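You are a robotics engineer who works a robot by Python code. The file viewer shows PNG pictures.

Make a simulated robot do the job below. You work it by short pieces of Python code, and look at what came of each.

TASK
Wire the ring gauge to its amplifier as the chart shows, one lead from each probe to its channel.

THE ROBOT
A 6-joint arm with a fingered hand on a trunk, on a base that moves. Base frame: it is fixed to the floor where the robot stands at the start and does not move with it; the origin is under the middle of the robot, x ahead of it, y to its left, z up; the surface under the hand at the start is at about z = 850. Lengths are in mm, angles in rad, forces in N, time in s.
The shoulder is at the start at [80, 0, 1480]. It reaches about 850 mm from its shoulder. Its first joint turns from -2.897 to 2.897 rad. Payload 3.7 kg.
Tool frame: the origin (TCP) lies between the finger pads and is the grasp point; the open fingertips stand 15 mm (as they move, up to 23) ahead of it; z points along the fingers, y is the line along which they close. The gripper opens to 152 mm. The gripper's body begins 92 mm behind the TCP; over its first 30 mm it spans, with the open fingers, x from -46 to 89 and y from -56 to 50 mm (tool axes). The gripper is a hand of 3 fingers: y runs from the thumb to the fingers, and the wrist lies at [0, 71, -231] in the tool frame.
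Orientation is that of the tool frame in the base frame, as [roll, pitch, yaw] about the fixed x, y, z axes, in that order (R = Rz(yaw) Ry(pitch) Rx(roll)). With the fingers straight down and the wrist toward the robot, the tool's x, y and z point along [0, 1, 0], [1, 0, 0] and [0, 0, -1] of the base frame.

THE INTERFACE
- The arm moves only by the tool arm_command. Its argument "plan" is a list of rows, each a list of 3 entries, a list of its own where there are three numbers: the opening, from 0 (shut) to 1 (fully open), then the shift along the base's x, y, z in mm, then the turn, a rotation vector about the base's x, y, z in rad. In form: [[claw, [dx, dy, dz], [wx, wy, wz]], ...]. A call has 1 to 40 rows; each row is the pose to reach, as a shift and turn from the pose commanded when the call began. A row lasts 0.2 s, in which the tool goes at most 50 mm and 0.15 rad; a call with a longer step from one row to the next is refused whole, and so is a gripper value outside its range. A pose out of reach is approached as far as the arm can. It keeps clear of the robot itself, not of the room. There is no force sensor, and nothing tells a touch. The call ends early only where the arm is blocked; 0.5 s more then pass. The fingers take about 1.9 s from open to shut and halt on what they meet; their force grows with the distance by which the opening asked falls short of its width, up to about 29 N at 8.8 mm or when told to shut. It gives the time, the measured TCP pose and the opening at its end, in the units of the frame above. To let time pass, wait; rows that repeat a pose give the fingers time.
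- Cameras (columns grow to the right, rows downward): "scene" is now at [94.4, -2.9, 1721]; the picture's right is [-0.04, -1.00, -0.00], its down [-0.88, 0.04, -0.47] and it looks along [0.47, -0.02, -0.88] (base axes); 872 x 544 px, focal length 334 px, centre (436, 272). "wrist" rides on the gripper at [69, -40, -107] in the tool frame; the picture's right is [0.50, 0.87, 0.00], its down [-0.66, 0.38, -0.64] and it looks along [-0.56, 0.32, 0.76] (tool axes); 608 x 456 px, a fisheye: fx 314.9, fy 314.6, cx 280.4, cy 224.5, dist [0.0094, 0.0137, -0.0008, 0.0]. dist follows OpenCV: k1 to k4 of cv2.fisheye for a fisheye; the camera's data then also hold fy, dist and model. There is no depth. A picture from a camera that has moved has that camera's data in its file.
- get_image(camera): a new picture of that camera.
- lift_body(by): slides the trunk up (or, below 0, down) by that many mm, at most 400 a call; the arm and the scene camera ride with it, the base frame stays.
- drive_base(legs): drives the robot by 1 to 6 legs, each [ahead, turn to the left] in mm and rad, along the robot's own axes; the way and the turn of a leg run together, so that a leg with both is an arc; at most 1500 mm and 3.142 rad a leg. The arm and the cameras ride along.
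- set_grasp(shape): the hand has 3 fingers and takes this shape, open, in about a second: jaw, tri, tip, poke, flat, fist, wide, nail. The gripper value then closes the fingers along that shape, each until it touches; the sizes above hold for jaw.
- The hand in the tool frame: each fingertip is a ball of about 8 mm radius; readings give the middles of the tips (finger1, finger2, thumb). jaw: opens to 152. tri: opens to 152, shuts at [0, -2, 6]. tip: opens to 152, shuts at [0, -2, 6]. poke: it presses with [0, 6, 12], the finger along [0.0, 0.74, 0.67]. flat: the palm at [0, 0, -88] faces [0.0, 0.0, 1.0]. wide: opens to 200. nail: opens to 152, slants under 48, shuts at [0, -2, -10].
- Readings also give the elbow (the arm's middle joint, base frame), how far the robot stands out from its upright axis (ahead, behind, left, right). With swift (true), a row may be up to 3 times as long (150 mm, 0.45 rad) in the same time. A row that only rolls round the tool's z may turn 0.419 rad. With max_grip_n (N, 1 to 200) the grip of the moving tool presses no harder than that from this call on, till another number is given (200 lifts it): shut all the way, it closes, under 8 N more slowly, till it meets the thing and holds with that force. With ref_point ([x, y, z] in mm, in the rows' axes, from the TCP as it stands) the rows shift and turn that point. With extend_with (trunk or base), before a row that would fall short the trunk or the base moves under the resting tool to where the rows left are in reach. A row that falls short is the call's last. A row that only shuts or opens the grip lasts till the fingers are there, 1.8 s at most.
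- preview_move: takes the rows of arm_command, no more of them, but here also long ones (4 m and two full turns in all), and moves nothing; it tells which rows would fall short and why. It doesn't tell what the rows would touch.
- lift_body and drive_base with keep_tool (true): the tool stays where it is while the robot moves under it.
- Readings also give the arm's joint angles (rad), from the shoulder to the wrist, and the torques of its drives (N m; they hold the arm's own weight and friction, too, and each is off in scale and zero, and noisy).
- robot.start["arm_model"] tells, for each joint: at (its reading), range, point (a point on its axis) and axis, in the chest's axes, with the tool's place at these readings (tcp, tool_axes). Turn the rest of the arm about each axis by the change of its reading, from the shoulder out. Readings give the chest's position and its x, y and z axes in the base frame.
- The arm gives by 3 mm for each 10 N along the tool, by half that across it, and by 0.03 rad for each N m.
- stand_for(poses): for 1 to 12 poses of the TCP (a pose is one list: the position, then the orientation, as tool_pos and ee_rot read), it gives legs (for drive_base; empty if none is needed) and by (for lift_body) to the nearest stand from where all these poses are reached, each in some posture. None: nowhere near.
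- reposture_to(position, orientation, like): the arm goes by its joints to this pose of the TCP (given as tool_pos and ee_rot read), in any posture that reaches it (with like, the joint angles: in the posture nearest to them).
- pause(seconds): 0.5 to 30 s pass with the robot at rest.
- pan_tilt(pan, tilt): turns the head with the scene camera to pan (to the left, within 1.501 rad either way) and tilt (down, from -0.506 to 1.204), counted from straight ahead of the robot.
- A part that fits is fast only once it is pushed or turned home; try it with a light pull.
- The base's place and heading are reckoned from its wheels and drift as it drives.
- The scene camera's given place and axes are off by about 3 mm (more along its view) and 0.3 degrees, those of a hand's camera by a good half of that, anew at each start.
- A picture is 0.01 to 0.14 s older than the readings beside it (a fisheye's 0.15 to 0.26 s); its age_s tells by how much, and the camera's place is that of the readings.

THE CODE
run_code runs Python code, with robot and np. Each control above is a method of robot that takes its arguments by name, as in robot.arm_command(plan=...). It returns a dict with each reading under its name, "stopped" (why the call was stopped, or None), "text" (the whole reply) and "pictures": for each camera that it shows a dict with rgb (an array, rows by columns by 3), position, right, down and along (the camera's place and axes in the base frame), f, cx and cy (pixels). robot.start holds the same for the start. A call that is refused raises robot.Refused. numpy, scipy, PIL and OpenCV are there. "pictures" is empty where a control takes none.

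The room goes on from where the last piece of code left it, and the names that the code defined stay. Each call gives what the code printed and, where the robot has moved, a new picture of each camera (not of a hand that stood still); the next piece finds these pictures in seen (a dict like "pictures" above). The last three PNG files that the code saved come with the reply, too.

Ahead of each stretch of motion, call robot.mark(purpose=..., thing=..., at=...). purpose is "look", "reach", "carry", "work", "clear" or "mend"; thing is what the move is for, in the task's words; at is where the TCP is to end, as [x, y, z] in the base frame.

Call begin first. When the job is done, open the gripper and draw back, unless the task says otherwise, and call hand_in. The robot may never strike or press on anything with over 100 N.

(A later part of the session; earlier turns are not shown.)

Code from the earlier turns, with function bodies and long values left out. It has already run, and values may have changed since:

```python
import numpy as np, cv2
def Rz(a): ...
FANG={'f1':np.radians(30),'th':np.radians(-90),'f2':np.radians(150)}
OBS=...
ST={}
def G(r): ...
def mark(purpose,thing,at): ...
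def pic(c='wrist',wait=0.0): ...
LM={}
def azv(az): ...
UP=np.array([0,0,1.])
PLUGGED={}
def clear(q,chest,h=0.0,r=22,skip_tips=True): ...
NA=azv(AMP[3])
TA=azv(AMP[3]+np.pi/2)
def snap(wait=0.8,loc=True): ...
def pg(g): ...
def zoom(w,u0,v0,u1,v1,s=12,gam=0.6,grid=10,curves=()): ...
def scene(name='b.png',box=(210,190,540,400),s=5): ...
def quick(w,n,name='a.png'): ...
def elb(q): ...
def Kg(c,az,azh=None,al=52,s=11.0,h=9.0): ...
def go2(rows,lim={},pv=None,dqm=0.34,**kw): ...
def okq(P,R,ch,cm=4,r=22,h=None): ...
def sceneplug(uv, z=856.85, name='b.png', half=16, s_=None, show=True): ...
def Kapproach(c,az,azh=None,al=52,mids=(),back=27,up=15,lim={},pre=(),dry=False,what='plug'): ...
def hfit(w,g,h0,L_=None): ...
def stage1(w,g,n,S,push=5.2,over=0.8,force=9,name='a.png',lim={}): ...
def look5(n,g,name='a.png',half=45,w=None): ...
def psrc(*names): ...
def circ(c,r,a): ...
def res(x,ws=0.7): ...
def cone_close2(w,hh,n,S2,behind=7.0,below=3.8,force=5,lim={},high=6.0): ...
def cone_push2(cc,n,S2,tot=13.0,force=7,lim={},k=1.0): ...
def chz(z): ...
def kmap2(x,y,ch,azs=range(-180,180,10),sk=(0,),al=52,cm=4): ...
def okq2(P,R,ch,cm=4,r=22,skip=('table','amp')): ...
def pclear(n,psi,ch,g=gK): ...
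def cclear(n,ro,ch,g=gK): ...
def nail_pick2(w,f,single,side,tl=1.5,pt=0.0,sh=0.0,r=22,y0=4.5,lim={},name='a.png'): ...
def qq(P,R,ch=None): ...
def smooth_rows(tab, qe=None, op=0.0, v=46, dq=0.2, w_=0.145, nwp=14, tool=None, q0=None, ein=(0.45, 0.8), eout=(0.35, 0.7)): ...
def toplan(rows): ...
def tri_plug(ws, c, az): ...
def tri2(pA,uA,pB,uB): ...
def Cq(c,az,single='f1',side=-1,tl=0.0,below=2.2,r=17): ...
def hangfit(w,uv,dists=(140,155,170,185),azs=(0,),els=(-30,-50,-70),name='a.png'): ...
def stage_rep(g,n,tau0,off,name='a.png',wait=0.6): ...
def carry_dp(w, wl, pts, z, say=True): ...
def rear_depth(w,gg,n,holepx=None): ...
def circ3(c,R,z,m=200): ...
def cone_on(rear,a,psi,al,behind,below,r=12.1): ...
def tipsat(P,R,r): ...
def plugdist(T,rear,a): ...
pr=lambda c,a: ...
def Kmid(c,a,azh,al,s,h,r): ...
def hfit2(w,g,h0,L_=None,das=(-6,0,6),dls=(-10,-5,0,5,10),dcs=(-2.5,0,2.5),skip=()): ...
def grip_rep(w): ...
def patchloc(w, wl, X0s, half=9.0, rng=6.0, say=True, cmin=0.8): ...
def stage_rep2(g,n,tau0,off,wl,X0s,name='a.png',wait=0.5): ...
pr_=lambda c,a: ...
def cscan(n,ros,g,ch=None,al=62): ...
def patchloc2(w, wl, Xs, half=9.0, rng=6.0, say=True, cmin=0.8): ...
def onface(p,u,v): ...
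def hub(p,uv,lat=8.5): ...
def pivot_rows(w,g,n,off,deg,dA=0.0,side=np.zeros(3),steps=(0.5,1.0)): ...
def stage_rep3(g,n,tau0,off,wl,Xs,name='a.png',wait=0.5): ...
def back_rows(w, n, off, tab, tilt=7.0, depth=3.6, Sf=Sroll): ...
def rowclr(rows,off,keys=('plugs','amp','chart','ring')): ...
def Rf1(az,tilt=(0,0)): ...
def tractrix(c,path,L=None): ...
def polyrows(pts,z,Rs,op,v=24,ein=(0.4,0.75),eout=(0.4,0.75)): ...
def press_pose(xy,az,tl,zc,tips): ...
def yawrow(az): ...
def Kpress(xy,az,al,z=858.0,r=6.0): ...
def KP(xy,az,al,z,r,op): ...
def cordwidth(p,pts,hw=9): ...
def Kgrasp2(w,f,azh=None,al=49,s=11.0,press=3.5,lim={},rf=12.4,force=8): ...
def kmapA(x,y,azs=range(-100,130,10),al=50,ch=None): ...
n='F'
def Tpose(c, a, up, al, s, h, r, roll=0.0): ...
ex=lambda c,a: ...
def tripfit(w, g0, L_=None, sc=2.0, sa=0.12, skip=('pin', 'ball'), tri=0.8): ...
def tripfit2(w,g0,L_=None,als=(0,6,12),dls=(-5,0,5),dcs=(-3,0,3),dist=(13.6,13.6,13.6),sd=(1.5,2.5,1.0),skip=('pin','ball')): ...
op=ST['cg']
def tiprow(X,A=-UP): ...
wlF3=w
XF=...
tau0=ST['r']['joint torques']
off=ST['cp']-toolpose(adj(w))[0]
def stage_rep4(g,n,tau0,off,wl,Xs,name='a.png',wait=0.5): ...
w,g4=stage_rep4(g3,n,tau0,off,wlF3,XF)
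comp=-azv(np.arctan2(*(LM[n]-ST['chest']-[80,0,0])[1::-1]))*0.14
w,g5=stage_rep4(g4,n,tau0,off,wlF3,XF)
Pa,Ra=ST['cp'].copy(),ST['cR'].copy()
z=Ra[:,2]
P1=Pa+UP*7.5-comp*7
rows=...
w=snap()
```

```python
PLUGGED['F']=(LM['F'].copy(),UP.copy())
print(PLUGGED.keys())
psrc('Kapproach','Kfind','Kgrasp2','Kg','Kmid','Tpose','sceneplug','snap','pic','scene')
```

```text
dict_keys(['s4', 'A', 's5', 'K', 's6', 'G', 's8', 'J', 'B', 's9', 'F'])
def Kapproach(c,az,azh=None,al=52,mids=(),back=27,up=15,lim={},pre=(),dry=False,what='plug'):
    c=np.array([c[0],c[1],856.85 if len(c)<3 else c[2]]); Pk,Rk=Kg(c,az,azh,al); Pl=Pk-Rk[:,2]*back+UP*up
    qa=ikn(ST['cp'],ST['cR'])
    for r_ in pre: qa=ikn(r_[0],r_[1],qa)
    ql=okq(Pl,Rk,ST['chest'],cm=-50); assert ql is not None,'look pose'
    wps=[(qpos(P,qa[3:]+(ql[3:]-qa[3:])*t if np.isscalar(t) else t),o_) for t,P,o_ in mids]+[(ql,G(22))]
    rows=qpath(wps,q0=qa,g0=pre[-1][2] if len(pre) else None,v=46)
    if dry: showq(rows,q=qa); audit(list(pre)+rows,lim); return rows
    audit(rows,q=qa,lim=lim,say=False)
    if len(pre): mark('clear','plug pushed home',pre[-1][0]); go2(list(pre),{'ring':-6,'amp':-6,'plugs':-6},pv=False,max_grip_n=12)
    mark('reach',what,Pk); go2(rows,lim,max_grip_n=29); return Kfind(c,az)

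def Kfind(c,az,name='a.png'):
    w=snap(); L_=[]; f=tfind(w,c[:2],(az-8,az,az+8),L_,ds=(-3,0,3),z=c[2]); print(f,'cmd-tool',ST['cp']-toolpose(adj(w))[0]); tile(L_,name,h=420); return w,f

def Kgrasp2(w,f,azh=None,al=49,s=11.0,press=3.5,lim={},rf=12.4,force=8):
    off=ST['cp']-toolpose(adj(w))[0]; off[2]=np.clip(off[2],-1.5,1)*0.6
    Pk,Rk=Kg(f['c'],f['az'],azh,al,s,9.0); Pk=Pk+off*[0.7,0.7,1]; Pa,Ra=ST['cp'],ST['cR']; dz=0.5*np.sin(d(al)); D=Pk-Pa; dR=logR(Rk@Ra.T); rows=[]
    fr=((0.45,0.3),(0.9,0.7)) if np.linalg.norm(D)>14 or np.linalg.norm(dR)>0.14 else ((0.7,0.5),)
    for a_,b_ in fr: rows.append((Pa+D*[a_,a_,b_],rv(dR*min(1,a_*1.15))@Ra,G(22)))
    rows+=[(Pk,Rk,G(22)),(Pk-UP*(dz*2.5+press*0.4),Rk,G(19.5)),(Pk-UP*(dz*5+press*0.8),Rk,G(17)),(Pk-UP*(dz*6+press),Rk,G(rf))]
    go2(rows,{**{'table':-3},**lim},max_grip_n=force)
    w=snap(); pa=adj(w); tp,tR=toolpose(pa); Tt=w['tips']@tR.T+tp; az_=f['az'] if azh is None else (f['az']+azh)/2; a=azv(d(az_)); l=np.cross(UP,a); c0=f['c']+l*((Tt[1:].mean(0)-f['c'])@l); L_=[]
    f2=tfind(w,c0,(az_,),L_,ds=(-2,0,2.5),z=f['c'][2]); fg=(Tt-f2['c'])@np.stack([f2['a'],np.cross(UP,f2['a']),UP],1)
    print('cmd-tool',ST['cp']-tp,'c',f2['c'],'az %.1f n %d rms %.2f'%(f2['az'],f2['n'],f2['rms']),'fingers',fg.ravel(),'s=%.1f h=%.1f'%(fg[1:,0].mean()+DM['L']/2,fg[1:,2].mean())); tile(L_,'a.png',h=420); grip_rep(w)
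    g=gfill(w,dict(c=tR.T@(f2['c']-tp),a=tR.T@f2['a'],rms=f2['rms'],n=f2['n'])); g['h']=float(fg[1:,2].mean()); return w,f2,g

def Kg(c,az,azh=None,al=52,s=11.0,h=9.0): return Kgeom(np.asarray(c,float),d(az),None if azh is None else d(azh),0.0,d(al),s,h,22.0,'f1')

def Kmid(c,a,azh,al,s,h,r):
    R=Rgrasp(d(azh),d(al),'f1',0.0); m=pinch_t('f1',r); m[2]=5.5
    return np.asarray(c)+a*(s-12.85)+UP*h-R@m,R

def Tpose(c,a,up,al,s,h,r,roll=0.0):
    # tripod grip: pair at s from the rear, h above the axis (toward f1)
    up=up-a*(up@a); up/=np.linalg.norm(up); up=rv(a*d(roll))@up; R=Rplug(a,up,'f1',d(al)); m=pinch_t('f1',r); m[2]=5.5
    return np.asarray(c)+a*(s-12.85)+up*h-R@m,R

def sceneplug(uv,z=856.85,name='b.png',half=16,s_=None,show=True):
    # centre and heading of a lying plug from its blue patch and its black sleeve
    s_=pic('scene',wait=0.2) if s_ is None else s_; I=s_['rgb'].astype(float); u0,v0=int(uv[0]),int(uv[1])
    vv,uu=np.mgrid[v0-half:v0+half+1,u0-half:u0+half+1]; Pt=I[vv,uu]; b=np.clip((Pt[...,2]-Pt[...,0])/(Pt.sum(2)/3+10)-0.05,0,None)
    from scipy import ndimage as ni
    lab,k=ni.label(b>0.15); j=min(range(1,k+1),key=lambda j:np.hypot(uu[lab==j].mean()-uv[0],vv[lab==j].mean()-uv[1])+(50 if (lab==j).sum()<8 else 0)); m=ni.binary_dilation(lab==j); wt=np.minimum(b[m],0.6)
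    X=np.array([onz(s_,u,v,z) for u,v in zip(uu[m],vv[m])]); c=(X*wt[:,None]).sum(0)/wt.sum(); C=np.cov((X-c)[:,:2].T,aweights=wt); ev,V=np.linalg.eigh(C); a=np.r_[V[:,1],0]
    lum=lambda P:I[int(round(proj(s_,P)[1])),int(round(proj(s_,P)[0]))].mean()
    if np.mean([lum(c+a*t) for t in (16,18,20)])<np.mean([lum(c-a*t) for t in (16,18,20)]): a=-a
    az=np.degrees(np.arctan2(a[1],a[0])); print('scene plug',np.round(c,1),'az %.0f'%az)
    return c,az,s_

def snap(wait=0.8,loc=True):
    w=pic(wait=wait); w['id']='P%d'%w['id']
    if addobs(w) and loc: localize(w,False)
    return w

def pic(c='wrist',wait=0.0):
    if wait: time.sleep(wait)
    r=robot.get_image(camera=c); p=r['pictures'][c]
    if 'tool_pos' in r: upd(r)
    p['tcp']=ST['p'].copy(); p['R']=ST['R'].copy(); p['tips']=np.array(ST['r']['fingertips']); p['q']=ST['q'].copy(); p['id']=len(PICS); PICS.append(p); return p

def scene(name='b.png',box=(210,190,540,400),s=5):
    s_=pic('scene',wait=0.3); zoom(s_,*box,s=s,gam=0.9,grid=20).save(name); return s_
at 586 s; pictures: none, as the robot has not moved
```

```python
s_=scene('b.png',box=(200,150,640,420),s=3)
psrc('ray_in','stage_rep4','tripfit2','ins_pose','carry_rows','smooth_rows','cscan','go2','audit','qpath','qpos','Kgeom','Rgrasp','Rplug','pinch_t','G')
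```

```text
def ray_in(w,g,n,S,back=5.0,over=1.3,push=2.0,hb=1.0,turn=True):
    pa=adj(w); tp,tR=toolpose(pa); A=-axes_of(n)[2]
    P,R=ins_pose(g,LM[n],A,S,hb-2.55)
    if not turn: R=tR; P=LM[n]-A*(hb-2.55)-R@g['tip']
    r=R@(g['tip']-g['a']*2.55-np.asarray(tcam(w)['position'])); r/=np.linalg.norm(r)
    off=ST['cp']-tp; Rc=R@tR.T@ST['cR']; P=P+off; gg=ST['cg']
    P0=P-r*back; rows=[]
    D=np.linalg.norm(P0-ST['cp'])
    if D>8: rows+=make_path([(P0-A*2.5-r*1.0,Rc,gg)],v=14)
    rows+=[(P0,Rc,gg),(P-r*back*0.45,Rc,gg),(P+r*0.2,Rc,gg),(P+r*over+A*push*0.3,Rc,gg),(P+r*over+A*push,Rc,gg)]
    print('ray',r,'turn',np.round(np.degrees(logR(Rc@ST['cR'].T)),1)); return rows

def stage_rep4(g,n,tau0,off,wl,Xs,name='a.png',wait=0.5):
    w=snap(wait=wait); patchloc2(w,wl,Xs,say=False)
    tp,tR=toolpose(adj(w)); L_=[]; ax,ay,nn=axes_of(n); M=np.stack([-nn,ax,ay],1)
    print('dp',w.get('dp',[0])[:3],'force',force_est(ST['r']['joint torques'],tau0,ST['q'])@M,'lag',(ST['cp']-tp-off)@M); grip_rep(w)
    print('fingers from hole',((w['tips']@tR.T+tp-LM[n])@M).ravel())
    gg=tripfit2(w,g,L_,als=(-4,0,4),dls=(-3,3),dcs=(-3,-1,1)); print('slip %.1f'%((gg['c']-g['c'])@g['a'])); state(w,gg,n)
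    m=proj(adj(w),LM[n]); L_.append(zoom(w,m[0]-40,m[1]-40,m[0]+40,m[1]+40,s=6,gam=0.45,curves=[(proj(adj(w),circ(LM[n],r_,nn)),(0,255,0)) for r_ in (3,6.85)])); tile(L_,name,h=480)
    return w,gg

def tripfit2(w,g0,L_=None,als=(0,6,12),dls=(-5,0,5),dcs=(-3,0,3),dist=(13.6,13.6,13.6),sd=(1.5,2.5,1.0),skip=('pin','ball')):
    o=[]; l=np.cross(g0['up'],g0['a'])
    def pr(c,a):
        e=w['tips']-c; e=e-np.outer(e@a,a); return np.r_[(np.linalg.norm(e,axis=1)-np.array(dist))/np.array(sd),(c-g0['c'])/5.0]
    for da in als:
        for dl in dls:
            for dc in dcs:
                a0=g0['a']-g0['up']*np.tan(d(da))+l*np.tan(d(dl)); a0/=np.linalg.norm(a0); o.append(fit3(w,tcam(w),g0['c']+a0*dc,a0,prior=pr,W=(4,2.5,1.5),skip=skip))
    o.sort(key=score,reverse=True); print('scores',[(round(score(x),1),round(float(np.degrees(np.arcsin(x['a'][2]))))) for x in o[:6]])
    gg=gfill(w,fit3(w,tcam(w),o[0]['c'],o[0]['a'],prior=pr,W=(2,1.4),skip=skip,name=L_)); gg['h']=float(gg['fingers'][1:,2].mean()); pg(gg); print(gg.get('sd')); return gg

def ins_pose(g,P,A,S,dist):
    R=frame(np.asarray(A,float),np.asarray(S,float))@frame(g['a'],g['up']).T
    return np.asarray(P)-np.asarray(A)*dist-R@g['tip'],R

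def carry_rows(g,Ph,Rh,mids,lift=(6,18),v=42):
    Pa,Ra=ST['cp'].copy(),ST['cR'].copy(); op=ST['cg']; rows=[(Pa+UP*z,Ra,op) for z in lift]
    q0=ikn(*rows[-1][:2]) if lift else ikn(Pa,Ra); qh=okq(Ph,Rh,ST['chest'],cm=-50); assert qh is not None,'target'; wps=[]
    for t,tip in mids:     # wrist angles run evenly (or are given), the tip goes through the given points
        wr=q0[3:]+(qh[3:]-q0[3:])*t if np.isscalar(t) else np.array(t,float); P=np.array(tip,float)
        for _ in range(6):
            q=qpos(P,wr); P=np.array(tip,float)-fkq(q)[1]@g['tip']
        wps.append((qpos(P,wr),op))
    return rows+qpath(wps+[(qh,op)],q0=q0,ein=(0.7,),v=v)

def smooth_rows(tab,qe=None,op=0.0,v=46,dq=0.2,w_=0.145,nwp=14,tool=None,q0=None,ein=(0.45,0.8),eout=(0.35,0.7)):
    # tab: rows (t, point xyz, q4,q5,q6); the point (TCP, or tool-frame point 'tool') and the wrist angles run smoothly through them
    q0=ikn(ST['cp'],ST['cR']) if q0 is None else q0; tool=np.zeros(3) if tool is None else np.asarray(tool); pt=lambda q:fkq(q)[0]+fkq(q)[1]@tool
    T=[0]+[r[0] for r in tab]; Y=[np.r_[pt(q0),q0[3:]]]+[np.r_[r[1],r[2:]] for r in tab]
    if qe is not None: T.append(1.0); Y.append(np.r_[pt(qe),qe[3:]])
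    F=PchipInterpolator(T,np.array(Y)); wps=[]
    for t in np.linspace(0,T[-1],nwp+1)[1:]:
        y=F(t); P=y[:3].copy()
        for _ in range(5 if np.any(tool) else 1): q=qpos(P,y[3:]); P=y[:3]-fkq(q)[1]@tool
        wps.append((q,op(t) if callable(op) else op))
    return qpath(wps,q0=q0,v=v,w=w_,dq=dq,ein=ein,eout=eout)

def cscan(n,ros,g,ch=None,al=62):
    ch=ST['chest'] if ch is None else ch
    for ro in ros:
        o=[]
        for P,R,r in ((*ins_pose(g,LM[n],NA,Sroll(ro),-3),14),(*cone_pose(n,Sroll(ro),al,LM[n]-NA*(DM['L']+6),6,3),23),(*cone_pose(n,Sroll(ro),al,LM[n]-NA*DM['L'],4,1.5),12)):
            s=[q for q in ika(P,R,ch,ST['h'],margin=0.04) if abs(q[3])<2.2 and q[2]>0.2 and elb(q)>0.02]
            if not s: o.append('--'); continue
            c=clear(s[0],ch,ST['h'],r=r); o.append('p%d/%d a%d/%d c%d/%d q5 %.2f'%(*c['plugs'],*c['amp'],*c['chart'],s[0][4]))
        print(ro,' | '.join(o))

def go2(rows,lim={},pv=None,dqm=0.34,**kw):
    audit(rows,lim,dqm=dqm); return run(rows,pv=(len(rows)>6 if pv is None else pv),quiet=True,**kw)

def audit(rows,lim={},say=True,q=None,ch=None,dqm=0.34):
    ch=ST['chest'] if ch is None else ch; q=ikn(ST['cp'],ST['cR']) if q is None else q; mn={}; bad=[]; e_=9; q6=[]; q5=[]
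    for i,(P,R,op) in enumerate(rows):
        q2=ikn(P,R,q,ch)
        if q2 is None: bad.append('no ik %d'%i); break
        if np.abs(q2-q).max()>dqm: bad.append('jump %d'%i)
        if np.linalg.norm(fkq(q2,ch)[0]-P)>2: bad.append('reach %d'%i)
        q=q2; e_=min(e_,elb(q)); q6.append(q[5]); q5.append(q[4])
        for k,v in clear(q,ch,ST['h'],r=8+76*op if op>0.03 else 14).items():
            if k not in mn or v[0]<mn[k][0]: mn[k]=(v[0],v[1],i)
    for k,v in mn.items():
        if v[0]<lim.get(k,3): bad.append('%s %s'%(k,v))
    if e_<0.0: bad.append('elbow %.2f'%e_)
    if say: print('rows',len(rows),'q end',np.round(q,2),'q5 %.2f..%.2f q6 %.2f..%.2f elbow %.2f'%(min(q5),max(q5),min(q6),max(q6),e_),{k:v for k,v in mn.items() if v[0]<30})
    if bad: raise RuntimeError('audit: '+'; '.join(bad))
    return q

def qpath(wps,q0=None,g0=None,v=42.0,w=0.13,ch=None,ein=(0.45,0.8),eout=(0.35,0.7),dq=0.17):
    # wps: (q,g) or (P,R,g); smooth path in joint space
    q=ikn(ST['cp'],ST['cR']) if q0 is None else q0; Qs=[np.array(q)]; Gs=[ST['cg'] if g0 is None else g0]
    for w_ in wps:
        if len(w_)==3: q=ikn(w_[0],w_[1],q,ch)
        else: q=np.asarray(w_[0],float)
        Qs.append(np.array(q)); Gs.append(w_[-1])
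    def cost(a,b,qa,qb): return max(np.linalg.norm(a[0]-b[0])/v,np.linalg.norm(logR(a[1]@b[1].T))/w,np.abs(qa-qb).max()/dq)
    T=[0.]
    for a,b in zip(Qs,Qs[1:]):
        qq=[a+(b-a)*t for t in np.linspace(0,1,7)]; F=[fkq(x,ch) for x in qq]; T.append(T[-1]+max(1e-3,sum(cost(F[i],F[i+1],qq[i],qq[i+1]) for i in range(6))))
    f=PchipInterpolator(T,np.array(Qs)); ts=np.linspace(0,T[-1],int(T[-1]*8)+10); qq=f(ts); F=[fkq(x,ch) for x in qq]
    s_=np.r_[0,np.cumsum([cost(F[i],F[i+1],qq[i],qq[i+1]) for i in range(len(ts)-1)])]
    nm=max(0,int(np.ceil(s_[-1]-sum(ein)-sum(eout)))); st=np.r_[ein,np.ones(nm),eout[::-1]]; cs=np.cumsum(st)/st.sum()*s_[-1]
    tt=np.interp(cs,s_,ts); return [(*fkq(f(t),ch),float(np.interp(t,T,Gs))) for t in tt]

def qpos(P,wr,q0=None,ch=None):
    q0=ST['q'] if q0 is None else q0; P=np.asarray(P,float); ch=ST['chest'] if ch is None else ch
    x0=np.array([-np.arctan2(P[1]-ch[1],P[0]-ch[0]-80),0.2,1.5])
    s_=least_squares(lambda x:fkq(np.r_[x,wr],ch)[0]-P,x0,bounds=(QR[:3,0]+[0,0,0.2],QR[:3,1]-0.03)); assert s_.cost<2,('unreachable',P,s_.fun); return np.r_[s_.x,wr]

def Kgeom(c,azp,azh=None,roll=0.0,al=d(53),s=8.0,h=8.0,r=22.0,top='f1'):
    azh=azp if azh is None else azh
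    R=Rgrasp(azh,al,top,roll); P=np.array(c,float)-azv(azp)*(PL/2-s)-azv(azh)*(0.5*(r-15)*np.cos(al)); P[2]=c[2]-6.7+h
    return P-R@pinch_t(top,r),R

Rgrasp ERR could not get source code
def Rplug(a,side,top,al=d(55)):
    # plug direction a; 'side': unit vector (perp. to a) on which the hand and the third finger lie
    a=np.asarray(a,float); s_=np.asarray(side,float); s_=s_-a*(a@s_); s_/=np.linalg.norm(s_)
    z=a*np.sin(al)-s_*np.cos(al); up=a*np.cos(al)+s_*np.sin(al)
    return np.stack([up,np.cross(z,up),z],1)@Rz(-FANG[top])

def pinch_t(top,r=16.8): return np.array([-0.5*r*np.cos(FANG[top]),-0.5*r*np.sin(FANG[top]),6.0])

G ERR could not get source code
at 586 s; pictures: b.png
```

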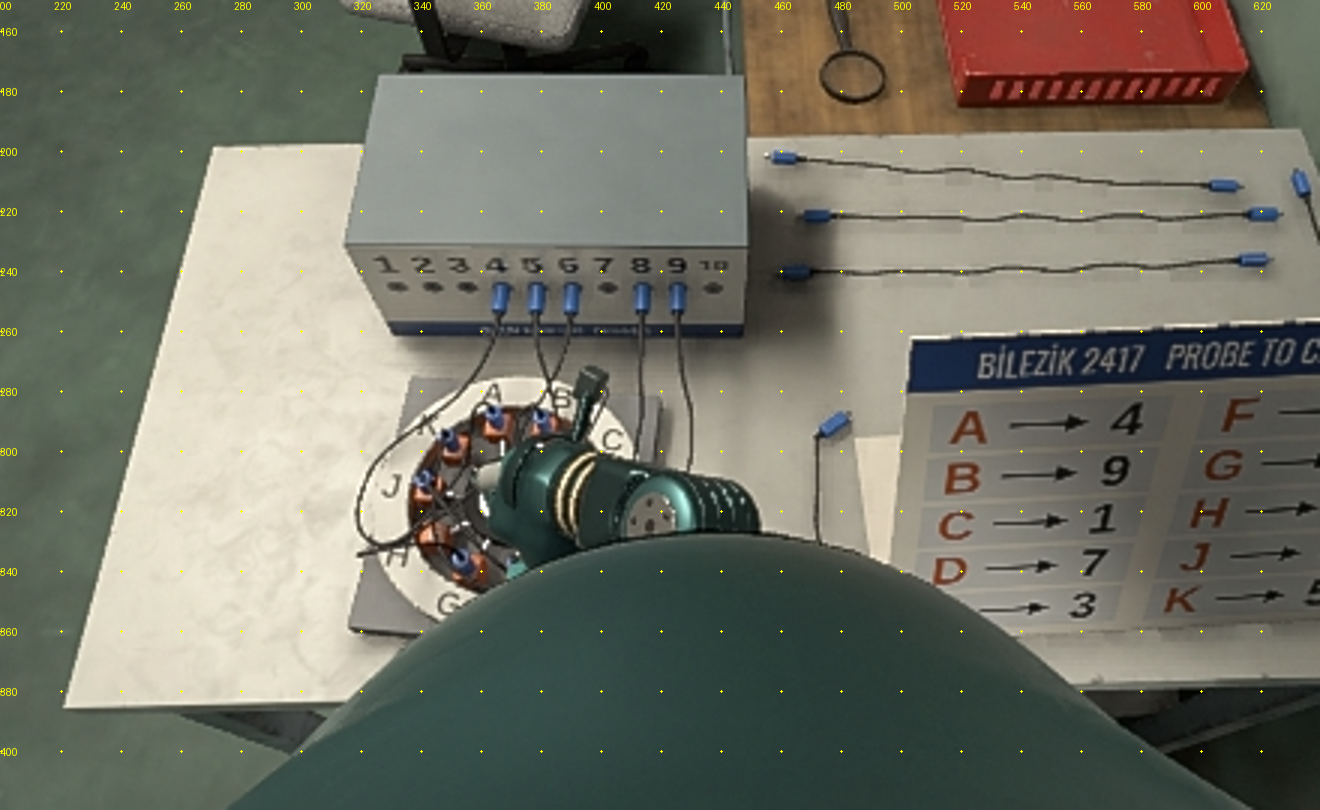

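```python
c,az,s_=sceneplug((477,291),s_=s_)
zoom(s_,440,260,520,340,s=10,gam=0.9,grid=10).save('b.png')
print(ST['cp'],ST['p'],ST['chest'],ST['q'],ST['cg'])
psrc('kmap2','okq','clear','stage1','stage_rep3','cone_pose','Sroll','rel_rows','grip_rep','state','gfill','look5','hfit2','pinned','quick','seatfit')
for k,v in OBS.items(): print(k,v)
```

```text
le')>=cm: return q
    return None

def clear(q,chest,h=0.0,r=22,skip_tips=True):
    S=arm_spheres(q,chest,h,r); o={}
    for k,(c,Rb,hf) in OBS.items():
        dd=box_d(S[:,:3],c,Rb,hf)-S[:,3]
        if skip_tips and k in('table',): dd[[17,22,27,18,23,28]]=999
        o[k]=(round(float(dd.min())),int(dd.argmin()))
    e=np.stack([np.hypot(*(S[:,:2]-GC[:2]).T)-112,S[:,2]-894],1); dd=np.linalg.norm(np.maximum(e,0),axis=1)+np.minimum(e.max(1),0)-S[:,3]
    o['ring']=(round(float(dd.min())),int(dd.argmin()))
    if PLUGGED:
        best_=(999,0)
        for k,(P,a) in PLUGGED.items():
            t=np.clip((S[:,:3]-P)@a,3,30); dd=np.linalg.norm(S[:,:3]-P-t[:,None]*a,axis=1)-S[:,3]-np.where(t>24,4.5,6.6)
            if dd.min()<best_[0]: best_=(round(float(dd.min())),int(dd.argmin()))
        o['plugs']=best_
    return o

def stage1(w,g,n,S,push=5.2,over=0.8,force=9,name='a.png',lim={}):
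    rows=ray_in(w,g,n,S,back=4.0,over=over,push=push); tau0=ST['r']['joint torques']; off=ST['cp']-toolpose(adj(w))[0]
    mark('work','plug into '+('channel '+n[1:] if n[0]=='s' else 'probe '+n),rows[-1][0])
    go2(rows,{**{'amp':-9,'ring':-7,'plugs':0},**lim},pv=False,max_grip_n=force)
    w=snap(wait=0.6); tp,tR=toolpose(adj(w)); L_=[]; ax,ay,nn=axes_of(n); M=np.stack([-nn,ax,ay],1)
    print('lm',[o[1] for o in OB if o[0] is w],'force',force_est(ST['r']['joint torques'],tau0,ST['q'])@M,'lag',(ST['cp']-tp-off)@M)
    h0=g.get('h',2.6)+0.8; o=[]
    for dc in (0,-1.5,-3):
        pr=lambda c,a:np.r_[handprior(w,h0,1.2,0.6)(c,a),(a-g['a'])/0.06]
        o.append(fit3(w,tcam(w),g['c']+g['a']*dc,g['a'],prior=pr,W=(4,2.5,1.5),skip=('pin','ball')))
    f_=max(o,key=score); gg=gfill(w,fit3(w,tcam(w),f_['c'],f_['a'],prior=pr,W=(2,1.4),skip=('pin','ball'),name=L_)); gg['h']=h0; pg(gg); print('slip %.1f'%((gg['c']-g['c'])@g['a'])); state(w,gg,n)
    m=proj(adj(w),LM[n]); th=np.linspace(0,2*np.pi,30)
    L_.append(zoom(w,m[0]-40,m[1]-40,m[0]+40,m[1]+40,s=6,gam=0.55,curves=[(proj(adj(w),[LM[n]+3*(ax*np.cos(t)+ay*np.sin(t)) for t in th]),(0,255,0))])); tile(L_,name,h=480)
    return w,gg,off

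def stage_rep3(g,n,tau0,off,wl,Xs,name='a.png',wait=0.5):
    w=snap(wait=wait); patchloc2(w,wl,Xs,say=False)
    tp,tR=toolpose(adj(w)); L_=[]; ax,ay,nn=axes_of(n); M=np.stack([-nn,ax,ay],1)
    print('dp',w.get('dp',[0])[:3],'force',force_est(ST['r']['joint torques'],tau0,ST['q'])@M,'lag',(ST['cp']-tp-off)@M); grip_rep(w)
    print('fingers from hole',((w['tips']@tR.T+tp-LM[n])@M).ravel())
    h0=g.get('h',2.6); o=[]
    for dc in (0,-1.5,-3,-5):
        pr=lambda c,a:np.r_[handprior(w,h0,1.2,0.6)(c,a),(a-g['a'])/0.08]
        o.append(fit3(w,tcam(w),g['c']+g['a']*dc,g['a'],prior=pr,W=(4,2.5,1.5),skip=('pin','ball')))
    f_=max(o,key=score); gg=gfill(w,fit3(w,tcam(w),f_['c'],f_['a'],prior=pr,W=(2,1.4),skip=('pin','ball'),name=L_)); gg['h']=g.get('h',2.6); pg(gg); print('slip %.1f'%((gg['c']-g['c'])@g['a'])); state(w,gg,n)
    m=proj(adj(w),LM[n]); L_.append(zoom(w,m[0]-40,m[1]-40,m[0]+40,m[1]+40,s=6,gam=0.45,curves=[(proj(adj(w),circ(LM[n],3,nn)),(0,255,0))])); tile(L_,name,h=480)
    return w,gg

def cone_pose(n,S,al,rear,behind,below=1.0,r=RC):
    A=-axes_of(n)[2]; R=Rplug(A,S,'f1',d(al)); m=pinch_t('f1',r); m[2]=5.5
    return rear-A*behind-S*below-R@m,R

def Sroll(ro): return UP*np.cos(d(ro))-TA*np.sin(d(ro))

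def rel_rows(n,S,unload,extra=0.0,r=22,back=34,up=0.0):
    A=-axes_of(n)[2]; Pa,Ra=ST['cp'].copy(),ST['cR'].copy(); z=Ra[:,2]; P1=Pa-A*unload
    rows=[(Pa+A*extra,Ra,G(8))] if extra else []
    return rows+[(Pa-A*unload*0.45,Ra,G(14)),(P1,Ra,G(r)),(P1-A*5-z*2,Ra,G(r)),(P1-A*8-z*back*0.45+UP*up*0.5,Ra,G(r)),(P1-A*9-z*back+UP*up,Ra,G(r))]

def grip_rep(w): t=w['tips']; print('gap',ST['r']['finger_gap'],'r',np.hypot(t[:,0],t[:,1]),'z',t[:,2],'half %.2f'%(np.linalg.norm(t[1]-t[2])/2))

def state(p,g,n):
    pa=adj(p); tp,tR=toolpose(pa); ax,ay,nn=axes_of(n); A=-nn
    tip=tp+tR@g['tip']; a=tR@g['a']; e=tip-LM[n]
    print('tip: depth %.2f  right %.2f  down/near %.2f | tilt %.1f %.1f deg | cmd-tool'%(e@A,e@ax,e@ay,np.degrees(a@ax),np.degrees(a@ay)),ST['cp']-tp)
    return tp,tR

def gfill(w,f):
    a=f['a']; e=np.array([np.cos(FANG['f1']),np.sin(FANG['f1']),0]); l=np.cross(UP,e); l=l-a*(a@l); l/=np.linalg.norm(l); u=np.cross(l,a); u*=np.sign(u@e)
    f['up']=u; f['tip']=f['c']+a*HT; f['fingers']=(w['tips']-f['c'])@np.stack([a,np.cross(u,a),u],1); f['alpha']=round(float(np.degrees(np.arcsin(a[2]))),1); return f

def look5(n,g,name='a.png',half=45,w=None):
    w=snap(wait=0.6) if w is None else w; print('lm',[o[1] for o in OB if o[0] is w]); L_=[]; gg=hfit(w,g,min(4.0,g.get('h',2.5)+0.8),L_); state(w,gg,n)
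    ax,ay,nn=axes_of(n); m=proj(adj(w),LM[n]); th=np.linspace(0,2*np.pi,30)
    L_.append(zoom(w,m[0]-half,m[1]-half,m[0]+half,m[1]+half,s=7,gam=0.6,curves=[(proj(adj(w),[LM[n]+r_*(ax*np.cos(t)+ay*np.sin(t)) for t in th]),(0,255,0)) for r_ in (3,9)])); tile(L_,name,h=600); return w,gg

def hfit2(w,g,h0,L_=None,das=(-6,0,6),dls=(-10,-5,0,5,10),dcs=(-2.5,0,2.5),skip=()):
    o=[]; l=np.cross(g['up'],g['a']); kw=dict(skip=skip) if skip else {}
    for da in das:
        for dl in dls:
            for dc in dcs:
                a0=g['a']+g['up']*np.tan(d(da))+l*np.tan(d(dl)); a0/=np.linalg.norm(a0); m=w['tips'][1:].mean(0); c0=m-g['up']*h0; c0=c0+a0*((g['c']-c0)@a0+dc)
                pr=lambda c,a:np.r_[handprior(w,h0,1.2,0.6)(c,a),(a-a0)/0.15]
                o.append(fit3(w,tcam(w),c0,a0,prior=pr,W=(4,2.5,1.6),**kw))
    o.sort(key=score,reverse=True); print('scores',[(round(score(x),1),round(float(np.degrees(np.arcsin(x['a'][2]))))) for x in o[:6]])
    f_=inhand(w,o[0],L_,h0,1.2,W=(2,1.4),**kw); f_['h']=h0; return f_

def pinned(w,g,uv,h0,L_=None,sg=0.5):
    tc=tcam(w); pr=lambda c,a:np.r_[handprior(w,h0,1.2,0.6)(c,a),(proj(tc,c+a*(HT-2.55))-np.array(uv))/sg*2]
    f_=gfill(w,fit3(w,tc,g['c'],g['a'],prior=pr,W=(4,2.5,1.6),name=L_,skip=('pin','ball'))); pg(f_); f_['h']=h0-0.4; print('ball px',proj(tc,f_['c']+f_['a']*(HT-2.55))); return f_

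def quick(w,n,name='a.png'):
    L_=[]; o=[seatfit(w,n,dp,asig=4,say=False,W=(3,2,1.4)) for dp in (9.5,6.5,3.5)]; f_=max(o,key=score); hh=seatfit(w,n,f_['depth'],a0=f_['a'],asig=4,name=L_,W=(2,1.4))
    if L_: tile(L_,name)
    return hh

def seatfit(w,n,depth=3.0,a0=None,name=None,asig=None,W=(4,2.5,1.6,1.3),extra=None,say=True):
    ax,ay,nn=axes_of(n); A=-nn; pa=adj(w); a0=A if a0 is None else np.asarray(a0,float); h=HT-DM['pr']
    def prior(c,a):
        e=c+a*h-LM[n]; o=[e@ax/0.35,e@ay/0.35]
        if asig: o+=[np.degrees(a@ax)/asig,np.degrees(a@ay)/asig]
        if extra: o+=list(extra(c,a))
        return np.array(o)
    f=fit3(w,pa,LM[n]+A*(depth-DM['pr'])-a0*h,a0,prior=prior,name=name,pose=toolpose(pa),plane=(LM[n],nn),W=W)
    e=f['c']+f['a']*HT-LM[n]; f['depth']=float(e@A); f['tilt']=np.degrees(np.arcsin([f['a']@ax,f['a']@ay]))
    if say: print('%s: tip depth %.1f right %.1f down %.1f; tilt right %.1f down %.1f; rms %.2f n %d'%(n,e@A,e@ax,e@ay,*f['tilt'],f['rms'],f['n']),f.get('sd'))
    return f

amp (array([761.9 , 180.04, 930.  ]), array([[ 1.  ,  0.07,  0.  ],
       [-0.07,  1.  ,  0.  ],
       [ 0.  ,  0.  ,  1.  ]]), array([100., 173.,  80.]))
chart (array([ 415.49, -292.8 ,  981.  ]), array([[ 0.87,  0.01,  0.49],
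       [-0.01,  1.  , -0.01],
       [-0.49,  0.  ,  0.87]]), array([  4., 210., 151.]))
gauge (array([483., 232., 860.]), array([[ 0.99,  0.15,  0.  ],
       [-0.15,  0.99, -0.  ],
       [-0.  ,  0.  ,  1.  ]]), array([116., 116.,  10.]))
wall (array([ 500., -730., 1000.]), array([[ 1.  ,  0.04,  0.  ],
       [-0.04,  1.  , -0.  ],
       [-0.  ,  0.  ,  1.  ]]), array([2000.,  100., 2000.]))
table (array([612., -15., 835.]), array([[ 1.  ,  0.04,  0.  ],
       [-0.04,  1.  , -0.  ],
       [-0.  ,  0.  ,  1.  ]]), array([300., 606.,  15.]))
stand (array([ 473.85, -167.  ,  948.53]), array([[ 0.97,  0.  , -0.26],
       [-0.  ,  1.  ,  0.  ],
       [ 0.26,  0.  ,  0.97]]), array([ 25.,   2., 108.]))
at 586 s; pictures: b.png
```

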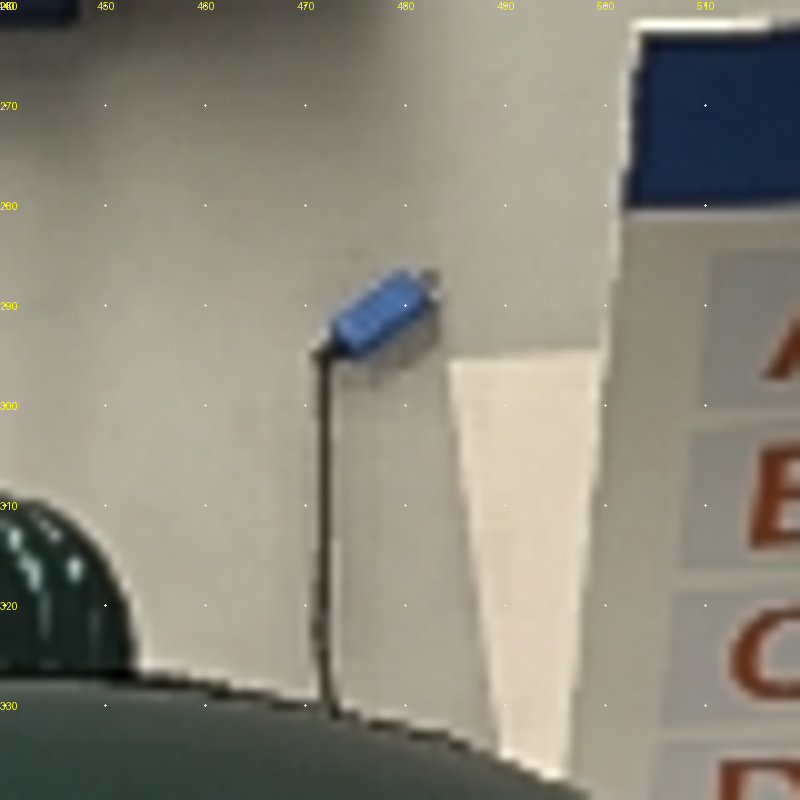

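```python
print(c,az,ST['cp'],ST['p'],ST['chest'],ST['q'],ST['cg'])
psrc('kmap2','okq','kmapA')
for azh in (az+8,az,az-8):
  for al in (49,52,56):
    P,R=Kg(c,az,azh,al); q=okq(P,R,ST['chest'],cm=-50)
    print(round(azh),al,None if q is None else (np.round(q,2),round(elb(q),2),{k:v for k,v in clear(q,ST['chest'],ST['h']).items() if v[0]<40}))
```

```text
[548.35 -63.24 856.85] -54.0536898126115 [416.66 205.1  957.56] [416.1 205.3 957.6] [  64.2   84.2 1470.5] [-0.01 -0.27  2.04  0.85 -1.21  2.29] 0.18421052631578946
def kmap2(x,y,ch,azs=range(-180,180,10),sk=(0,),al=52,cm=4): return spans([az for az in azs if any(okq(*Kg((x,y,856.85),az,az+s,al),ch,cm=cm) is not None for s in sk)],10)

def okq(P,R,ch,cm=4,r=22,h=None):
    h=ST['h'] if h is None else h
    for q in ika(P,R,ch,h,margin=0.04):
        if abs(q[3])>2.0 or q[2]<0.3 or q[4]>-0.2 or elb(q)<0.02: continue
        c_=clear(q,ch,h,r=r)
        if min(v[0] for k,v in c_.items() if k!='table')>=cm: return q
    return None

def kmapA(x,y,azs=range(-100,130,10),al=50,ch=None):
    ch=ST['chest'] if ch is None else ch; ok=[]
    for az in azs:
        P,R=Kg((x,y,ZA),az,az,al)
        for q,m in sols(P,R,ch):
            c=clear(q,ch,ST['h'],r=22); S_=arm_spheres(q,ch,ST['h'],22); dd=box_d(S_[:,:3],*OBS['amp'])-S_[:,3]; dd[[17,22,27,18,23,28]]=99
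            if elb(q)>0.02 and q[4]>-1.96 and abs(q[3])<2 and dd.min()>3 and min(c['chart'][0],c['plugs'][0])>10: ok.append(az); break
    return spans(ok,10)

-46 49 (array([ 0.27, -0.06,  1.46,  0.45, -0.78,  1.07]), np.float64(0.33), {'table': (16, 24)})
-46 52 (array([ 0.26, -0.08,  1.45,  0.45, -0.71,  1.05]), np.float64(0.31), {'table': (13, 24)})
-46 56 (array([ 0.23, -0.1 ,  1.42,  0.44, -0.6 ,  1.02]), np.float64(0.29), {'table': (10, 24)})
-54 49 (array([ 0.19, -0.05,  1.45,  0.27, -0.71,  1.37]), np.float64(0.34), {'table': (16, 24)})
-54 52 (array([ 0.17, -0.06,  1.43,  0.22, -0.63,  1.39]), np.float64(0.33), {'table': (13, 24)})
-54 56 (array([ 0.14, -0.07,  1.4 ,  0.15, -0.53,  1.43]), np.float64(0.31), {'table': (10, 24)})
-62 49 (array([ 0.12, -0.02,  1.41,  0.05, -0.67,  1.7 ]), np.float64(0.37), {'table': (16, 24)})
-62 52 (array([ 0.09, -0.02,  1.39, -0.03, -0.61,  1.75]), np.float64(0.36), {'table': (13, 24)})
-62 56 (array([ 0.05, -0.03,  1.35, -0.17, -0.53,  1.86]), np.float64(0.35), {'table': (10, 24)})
at 586 s; pictures: none, as the robot has not moved
```

```python
w=pic(); zoom(w,0,0,608,456,s=2,gam=0.7).save('a.png')
print(TA,NA,FANG, LM['s10'])
rows=Kapproach(c,az,-54,50,mids=((0.15,(425,185,1015),G(22)),(0.5,(470,80,1020),G(22)),(0.85,(520,-20,945),G(22))),dry=True)
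```

```text
[0.07 1.   0.  ] [ 1.   -0.07  0.  ] {'f1': np.float64(0.5235987755982988), 'th': np.float64(-1.5707963267948966), 'f2': np.float64(2.6179938779914944)} [650.41  43.34 944.11]
0 [417. 204. 970.] [-0.02 -0.28  2.11  0.83 -1.21  2.29] z [ 0.1  0.3 -0.9] 
2 [ 422.  190. 1014.] [-0.05 -0.36  2.3   0.76 -1.17  2.21] z [ 0.3  0.2 -0.9] 
4 [ 448.  139. 1013.] [-0.01 -0.38  2.31  0.63 -1.09  2.05] z [ 0.4  0.  -0.9] 
6 [ 470.   79. 1020.] [ 0.05 -0.38  2.3   0.51 -1.01  1.9 ] z [ 0.5 -0.2 -0.8] 
8 [500.  16. 985.] [ 0.11 -0.3   2.1   0.37 -0.92  1.73] z [ 0.5 -0.4 -0.7] 
10 [526. -30. 931.] [ 0.13 -0.18  1.8   0.24 -0.84  1.57] z [ 0.5 -0.6 -0.7] 
12 [535. -45. 904.] [ 0.13 -0.12  1.64  0.17 -0.8   1.49] z [ 0.5 -0.6 -0.6] 
rows 13 q end [ 0.13 -0.12  1.64  0.17 -0.8   1.49] q5 -1.21..-0.80 q6 1.49..2.29 elbow -0.01 {'plugs': (29, 27, 0)}
Traceback (most recent call last):
  File "code489", line 3, in <module>
    rows=Kapproach(c,az,-54,50,mids=((0.15,(425,185,1015),G(22)),(0.5,(470,80,1020),G(22)),(0.85,(520,-20,945),G(22))),dry=True)
  File "code232", line 8, in Kapproach
    if dry: showq(rows,q=qa); audit(list(pre)+rows,lim); return rows
                              ~~~~~^^^^^^^^^^^^^^^^^^^^
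  File "code195", line 15, in audit
    if bad: raise RuntimeError('audit: '+'; '.join(bad))
            ^^^^^^^^^^^^^^^^^^^^^^^^^^^^^^^^^^^^^^^^^^^^
RuntimeError: audit: elbow -0.01
at 586 s; pictures: a.png
```

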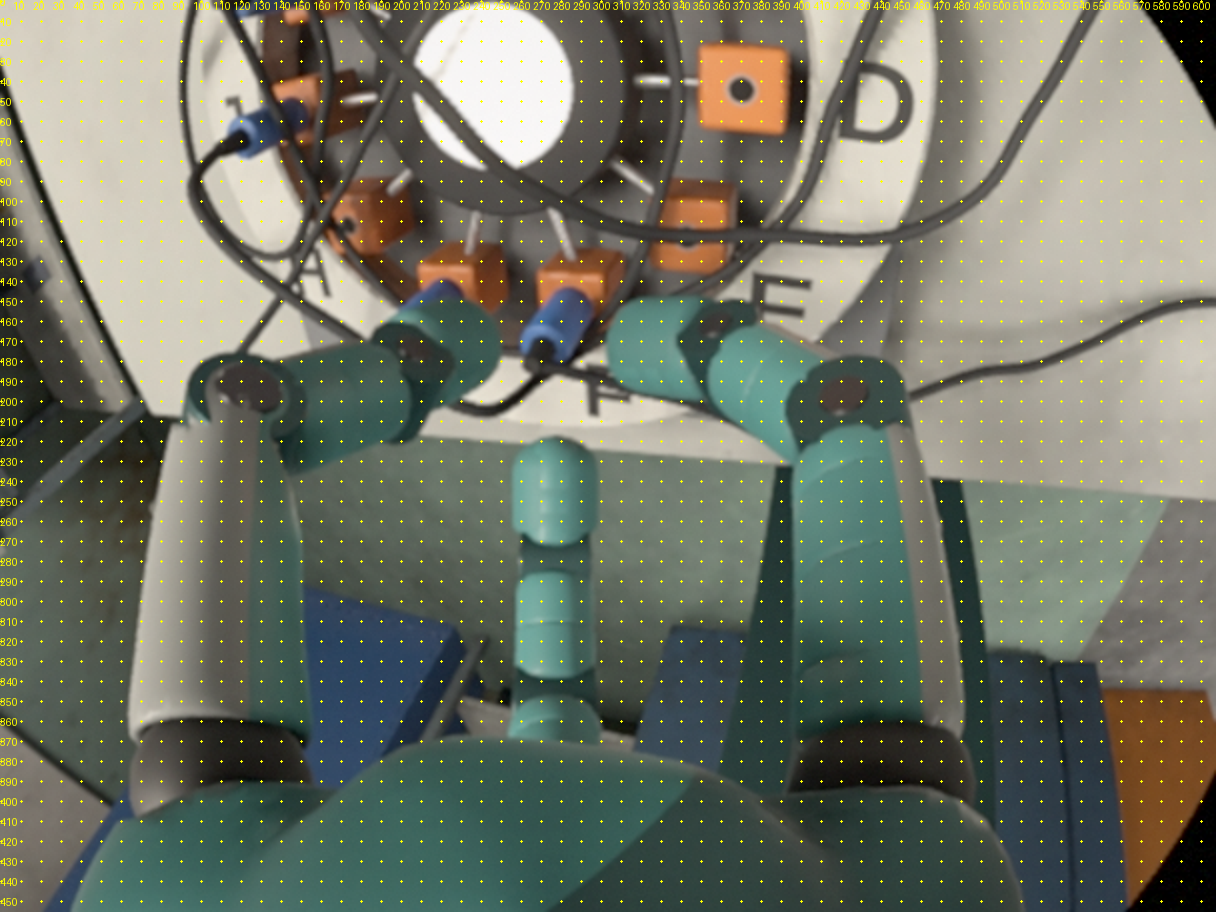

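```python
mids=((0.15,(428,185,998),G(22)),(0.5,(482,80,1000),G(22)),(0.85,(523,-20,940),G(22)))
rows=Kapproach(c,az,-54,50,mids=mids,dry=True)
w,f=Kapproach(c,az,-54,50,mids=mids,what="free plug of probe F's lead")
zoom(w,0,0,608,456,s=2,gam=0.7).save('b.png')
```

```text
0 [417. 204. 967.] [-0.02 -0.28  2.1   0.83 -1.21  2.29] z [ 0.1  0.3 -0.9] 
2 [427. 187. 998.] [-0.05 -0.34  2.25  0.75 -1.16  2.19] z [ 0.3  0.2 -0.9] 
4 [459. 135. 997.] [-0.01 -0.34  2.24  0.63 -1.08  2.04] z [ 0.4  0.  -0.9] 
6 [ 483.   76. 1000.] [ 0.05 -0.33  2.21  0.5  -1.    1.89] z [ 0.5 -0.2 -0.8] 
8 [508.  14. 971.] [ 0.1  -0.26  2.03  0.37 -0.92  1.73] z [ 0.5 -0.4 -0.8] 
10 [528. -30. 928.] [ 0.13 -0.17  1.78  0.24 -0.83  1.57] z [ 0.5 -0.6 -0.7] 
12 [535. -45. 904.] [ 0.13 -0.12  1.64  0.17 -0.8   1.49] z [ 0.5 -0.6 -0.6] 
rows 13 q end [ 0.13 -0.12  1.64  0.17 -0.8   1.49] q5 -1.21..-0.80 q6 1.49..2.29 elbow 0.04 {'plugs': (27, 27, 0)}
rows 13 q end [ 0.13 -0.12  1.64  0.17 -0.8   1.49] q5 -1.21..-0.80 q6 1.49..2.29 elbow 0.04 {'plugs': (27, 27, 0)}
{'c': array([548.59, -63.24, 856.85]), 'a': array([ 0.57, -0.82, -0.  ]), 'n': 39, 'inl': 33.73177699732209, 'rms': 0.24, 'az': -55.344394818532365, 'sd': array([0.2, 1. ])} cmd-tool [ 1.06 -0.46 -0.26]
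at 589 s; pictures: scene, wrist, a.png, b.png
```

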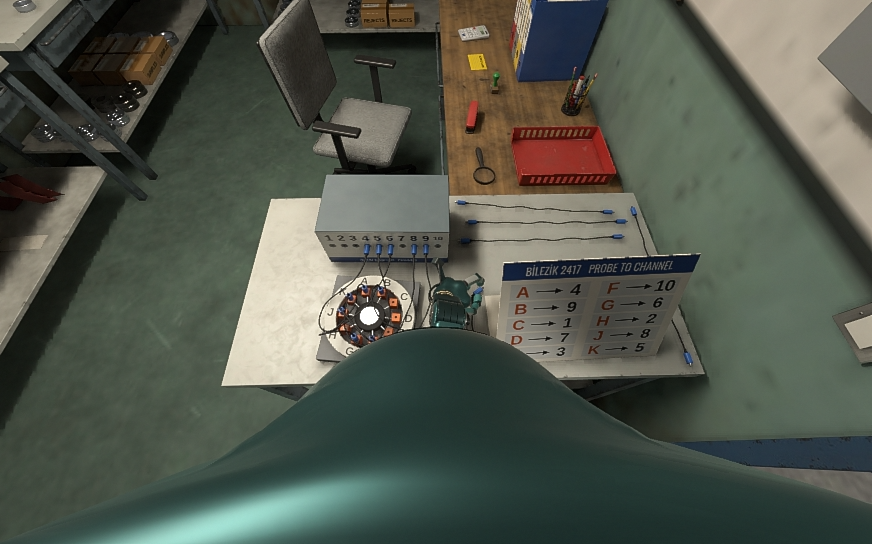

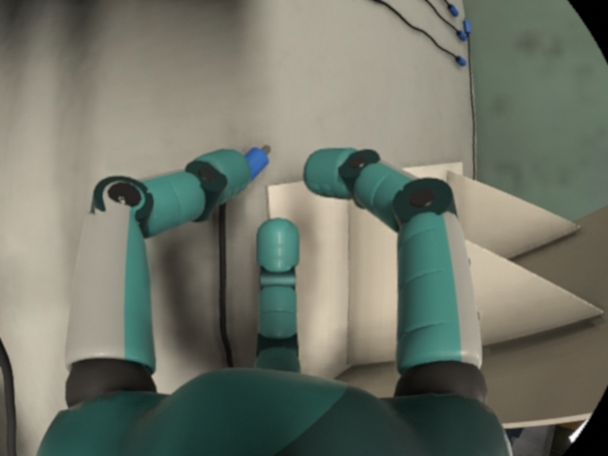

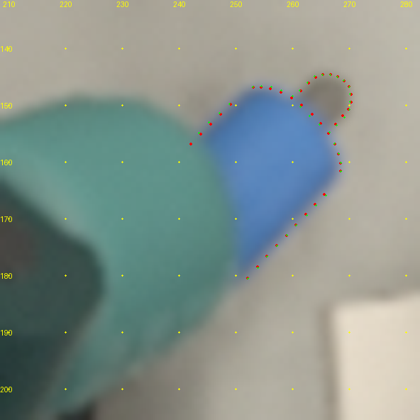

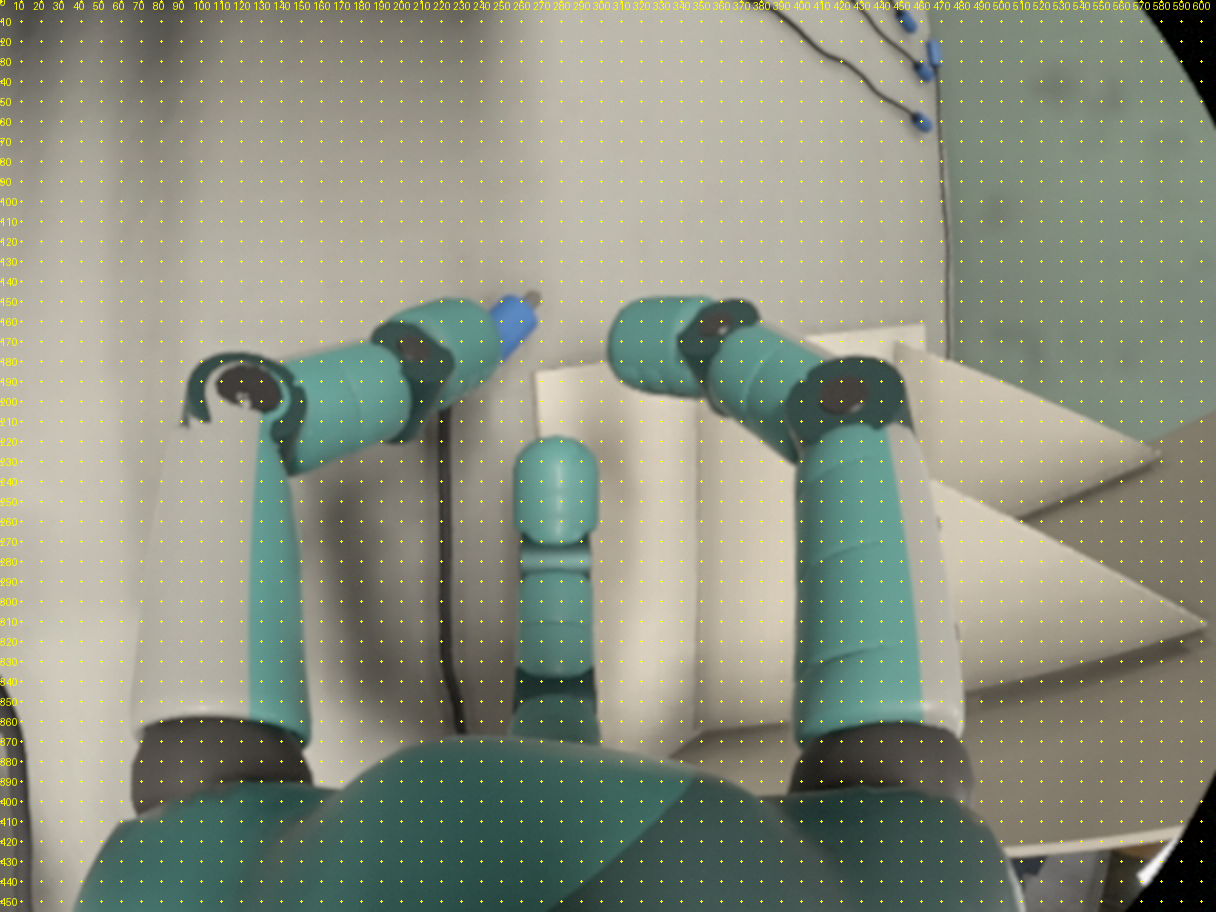

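```python
w,f2,g=Kgrasp2(w,f,azh=None,al=51,s=10.5,press=3.5,rf=13.8,force=7); pg(g)
```

```text
rows 6 q end [ 0.16 -0.04  1.4   0.21 -0.62  1.43] q5 -0.75..-0.62 q6 1.43..1.48 elbow 0.29 {'table': (9, 24, 5)}
cmd-tool [ 0.11 -0.35 -2.32] c [549.3  -61.73 856.85] az -55.2 n 44 rms 0.48 fingers [  6.57  -1.39  17.68  -1.92 -12.52   2.24  -2.78  12.04   2.4 ] s=10.5 h=2.3
gap 22.2 r [ 9.99 13.78 15.1 ] z [1.7 4.7 4. ] half 12.29
c [-6.43 -4.72  7.64] a [0.54 0.31 0.78] tip [ 5.69  2.31 25.11] rms 0.48 44 alpha 51.3 fing [  6.57  -1.34  17.68  -1.92 -12.52   2.28  -2.78  12.05   2.37]
at 590 s; pictures: scene, wrist, a.png
```

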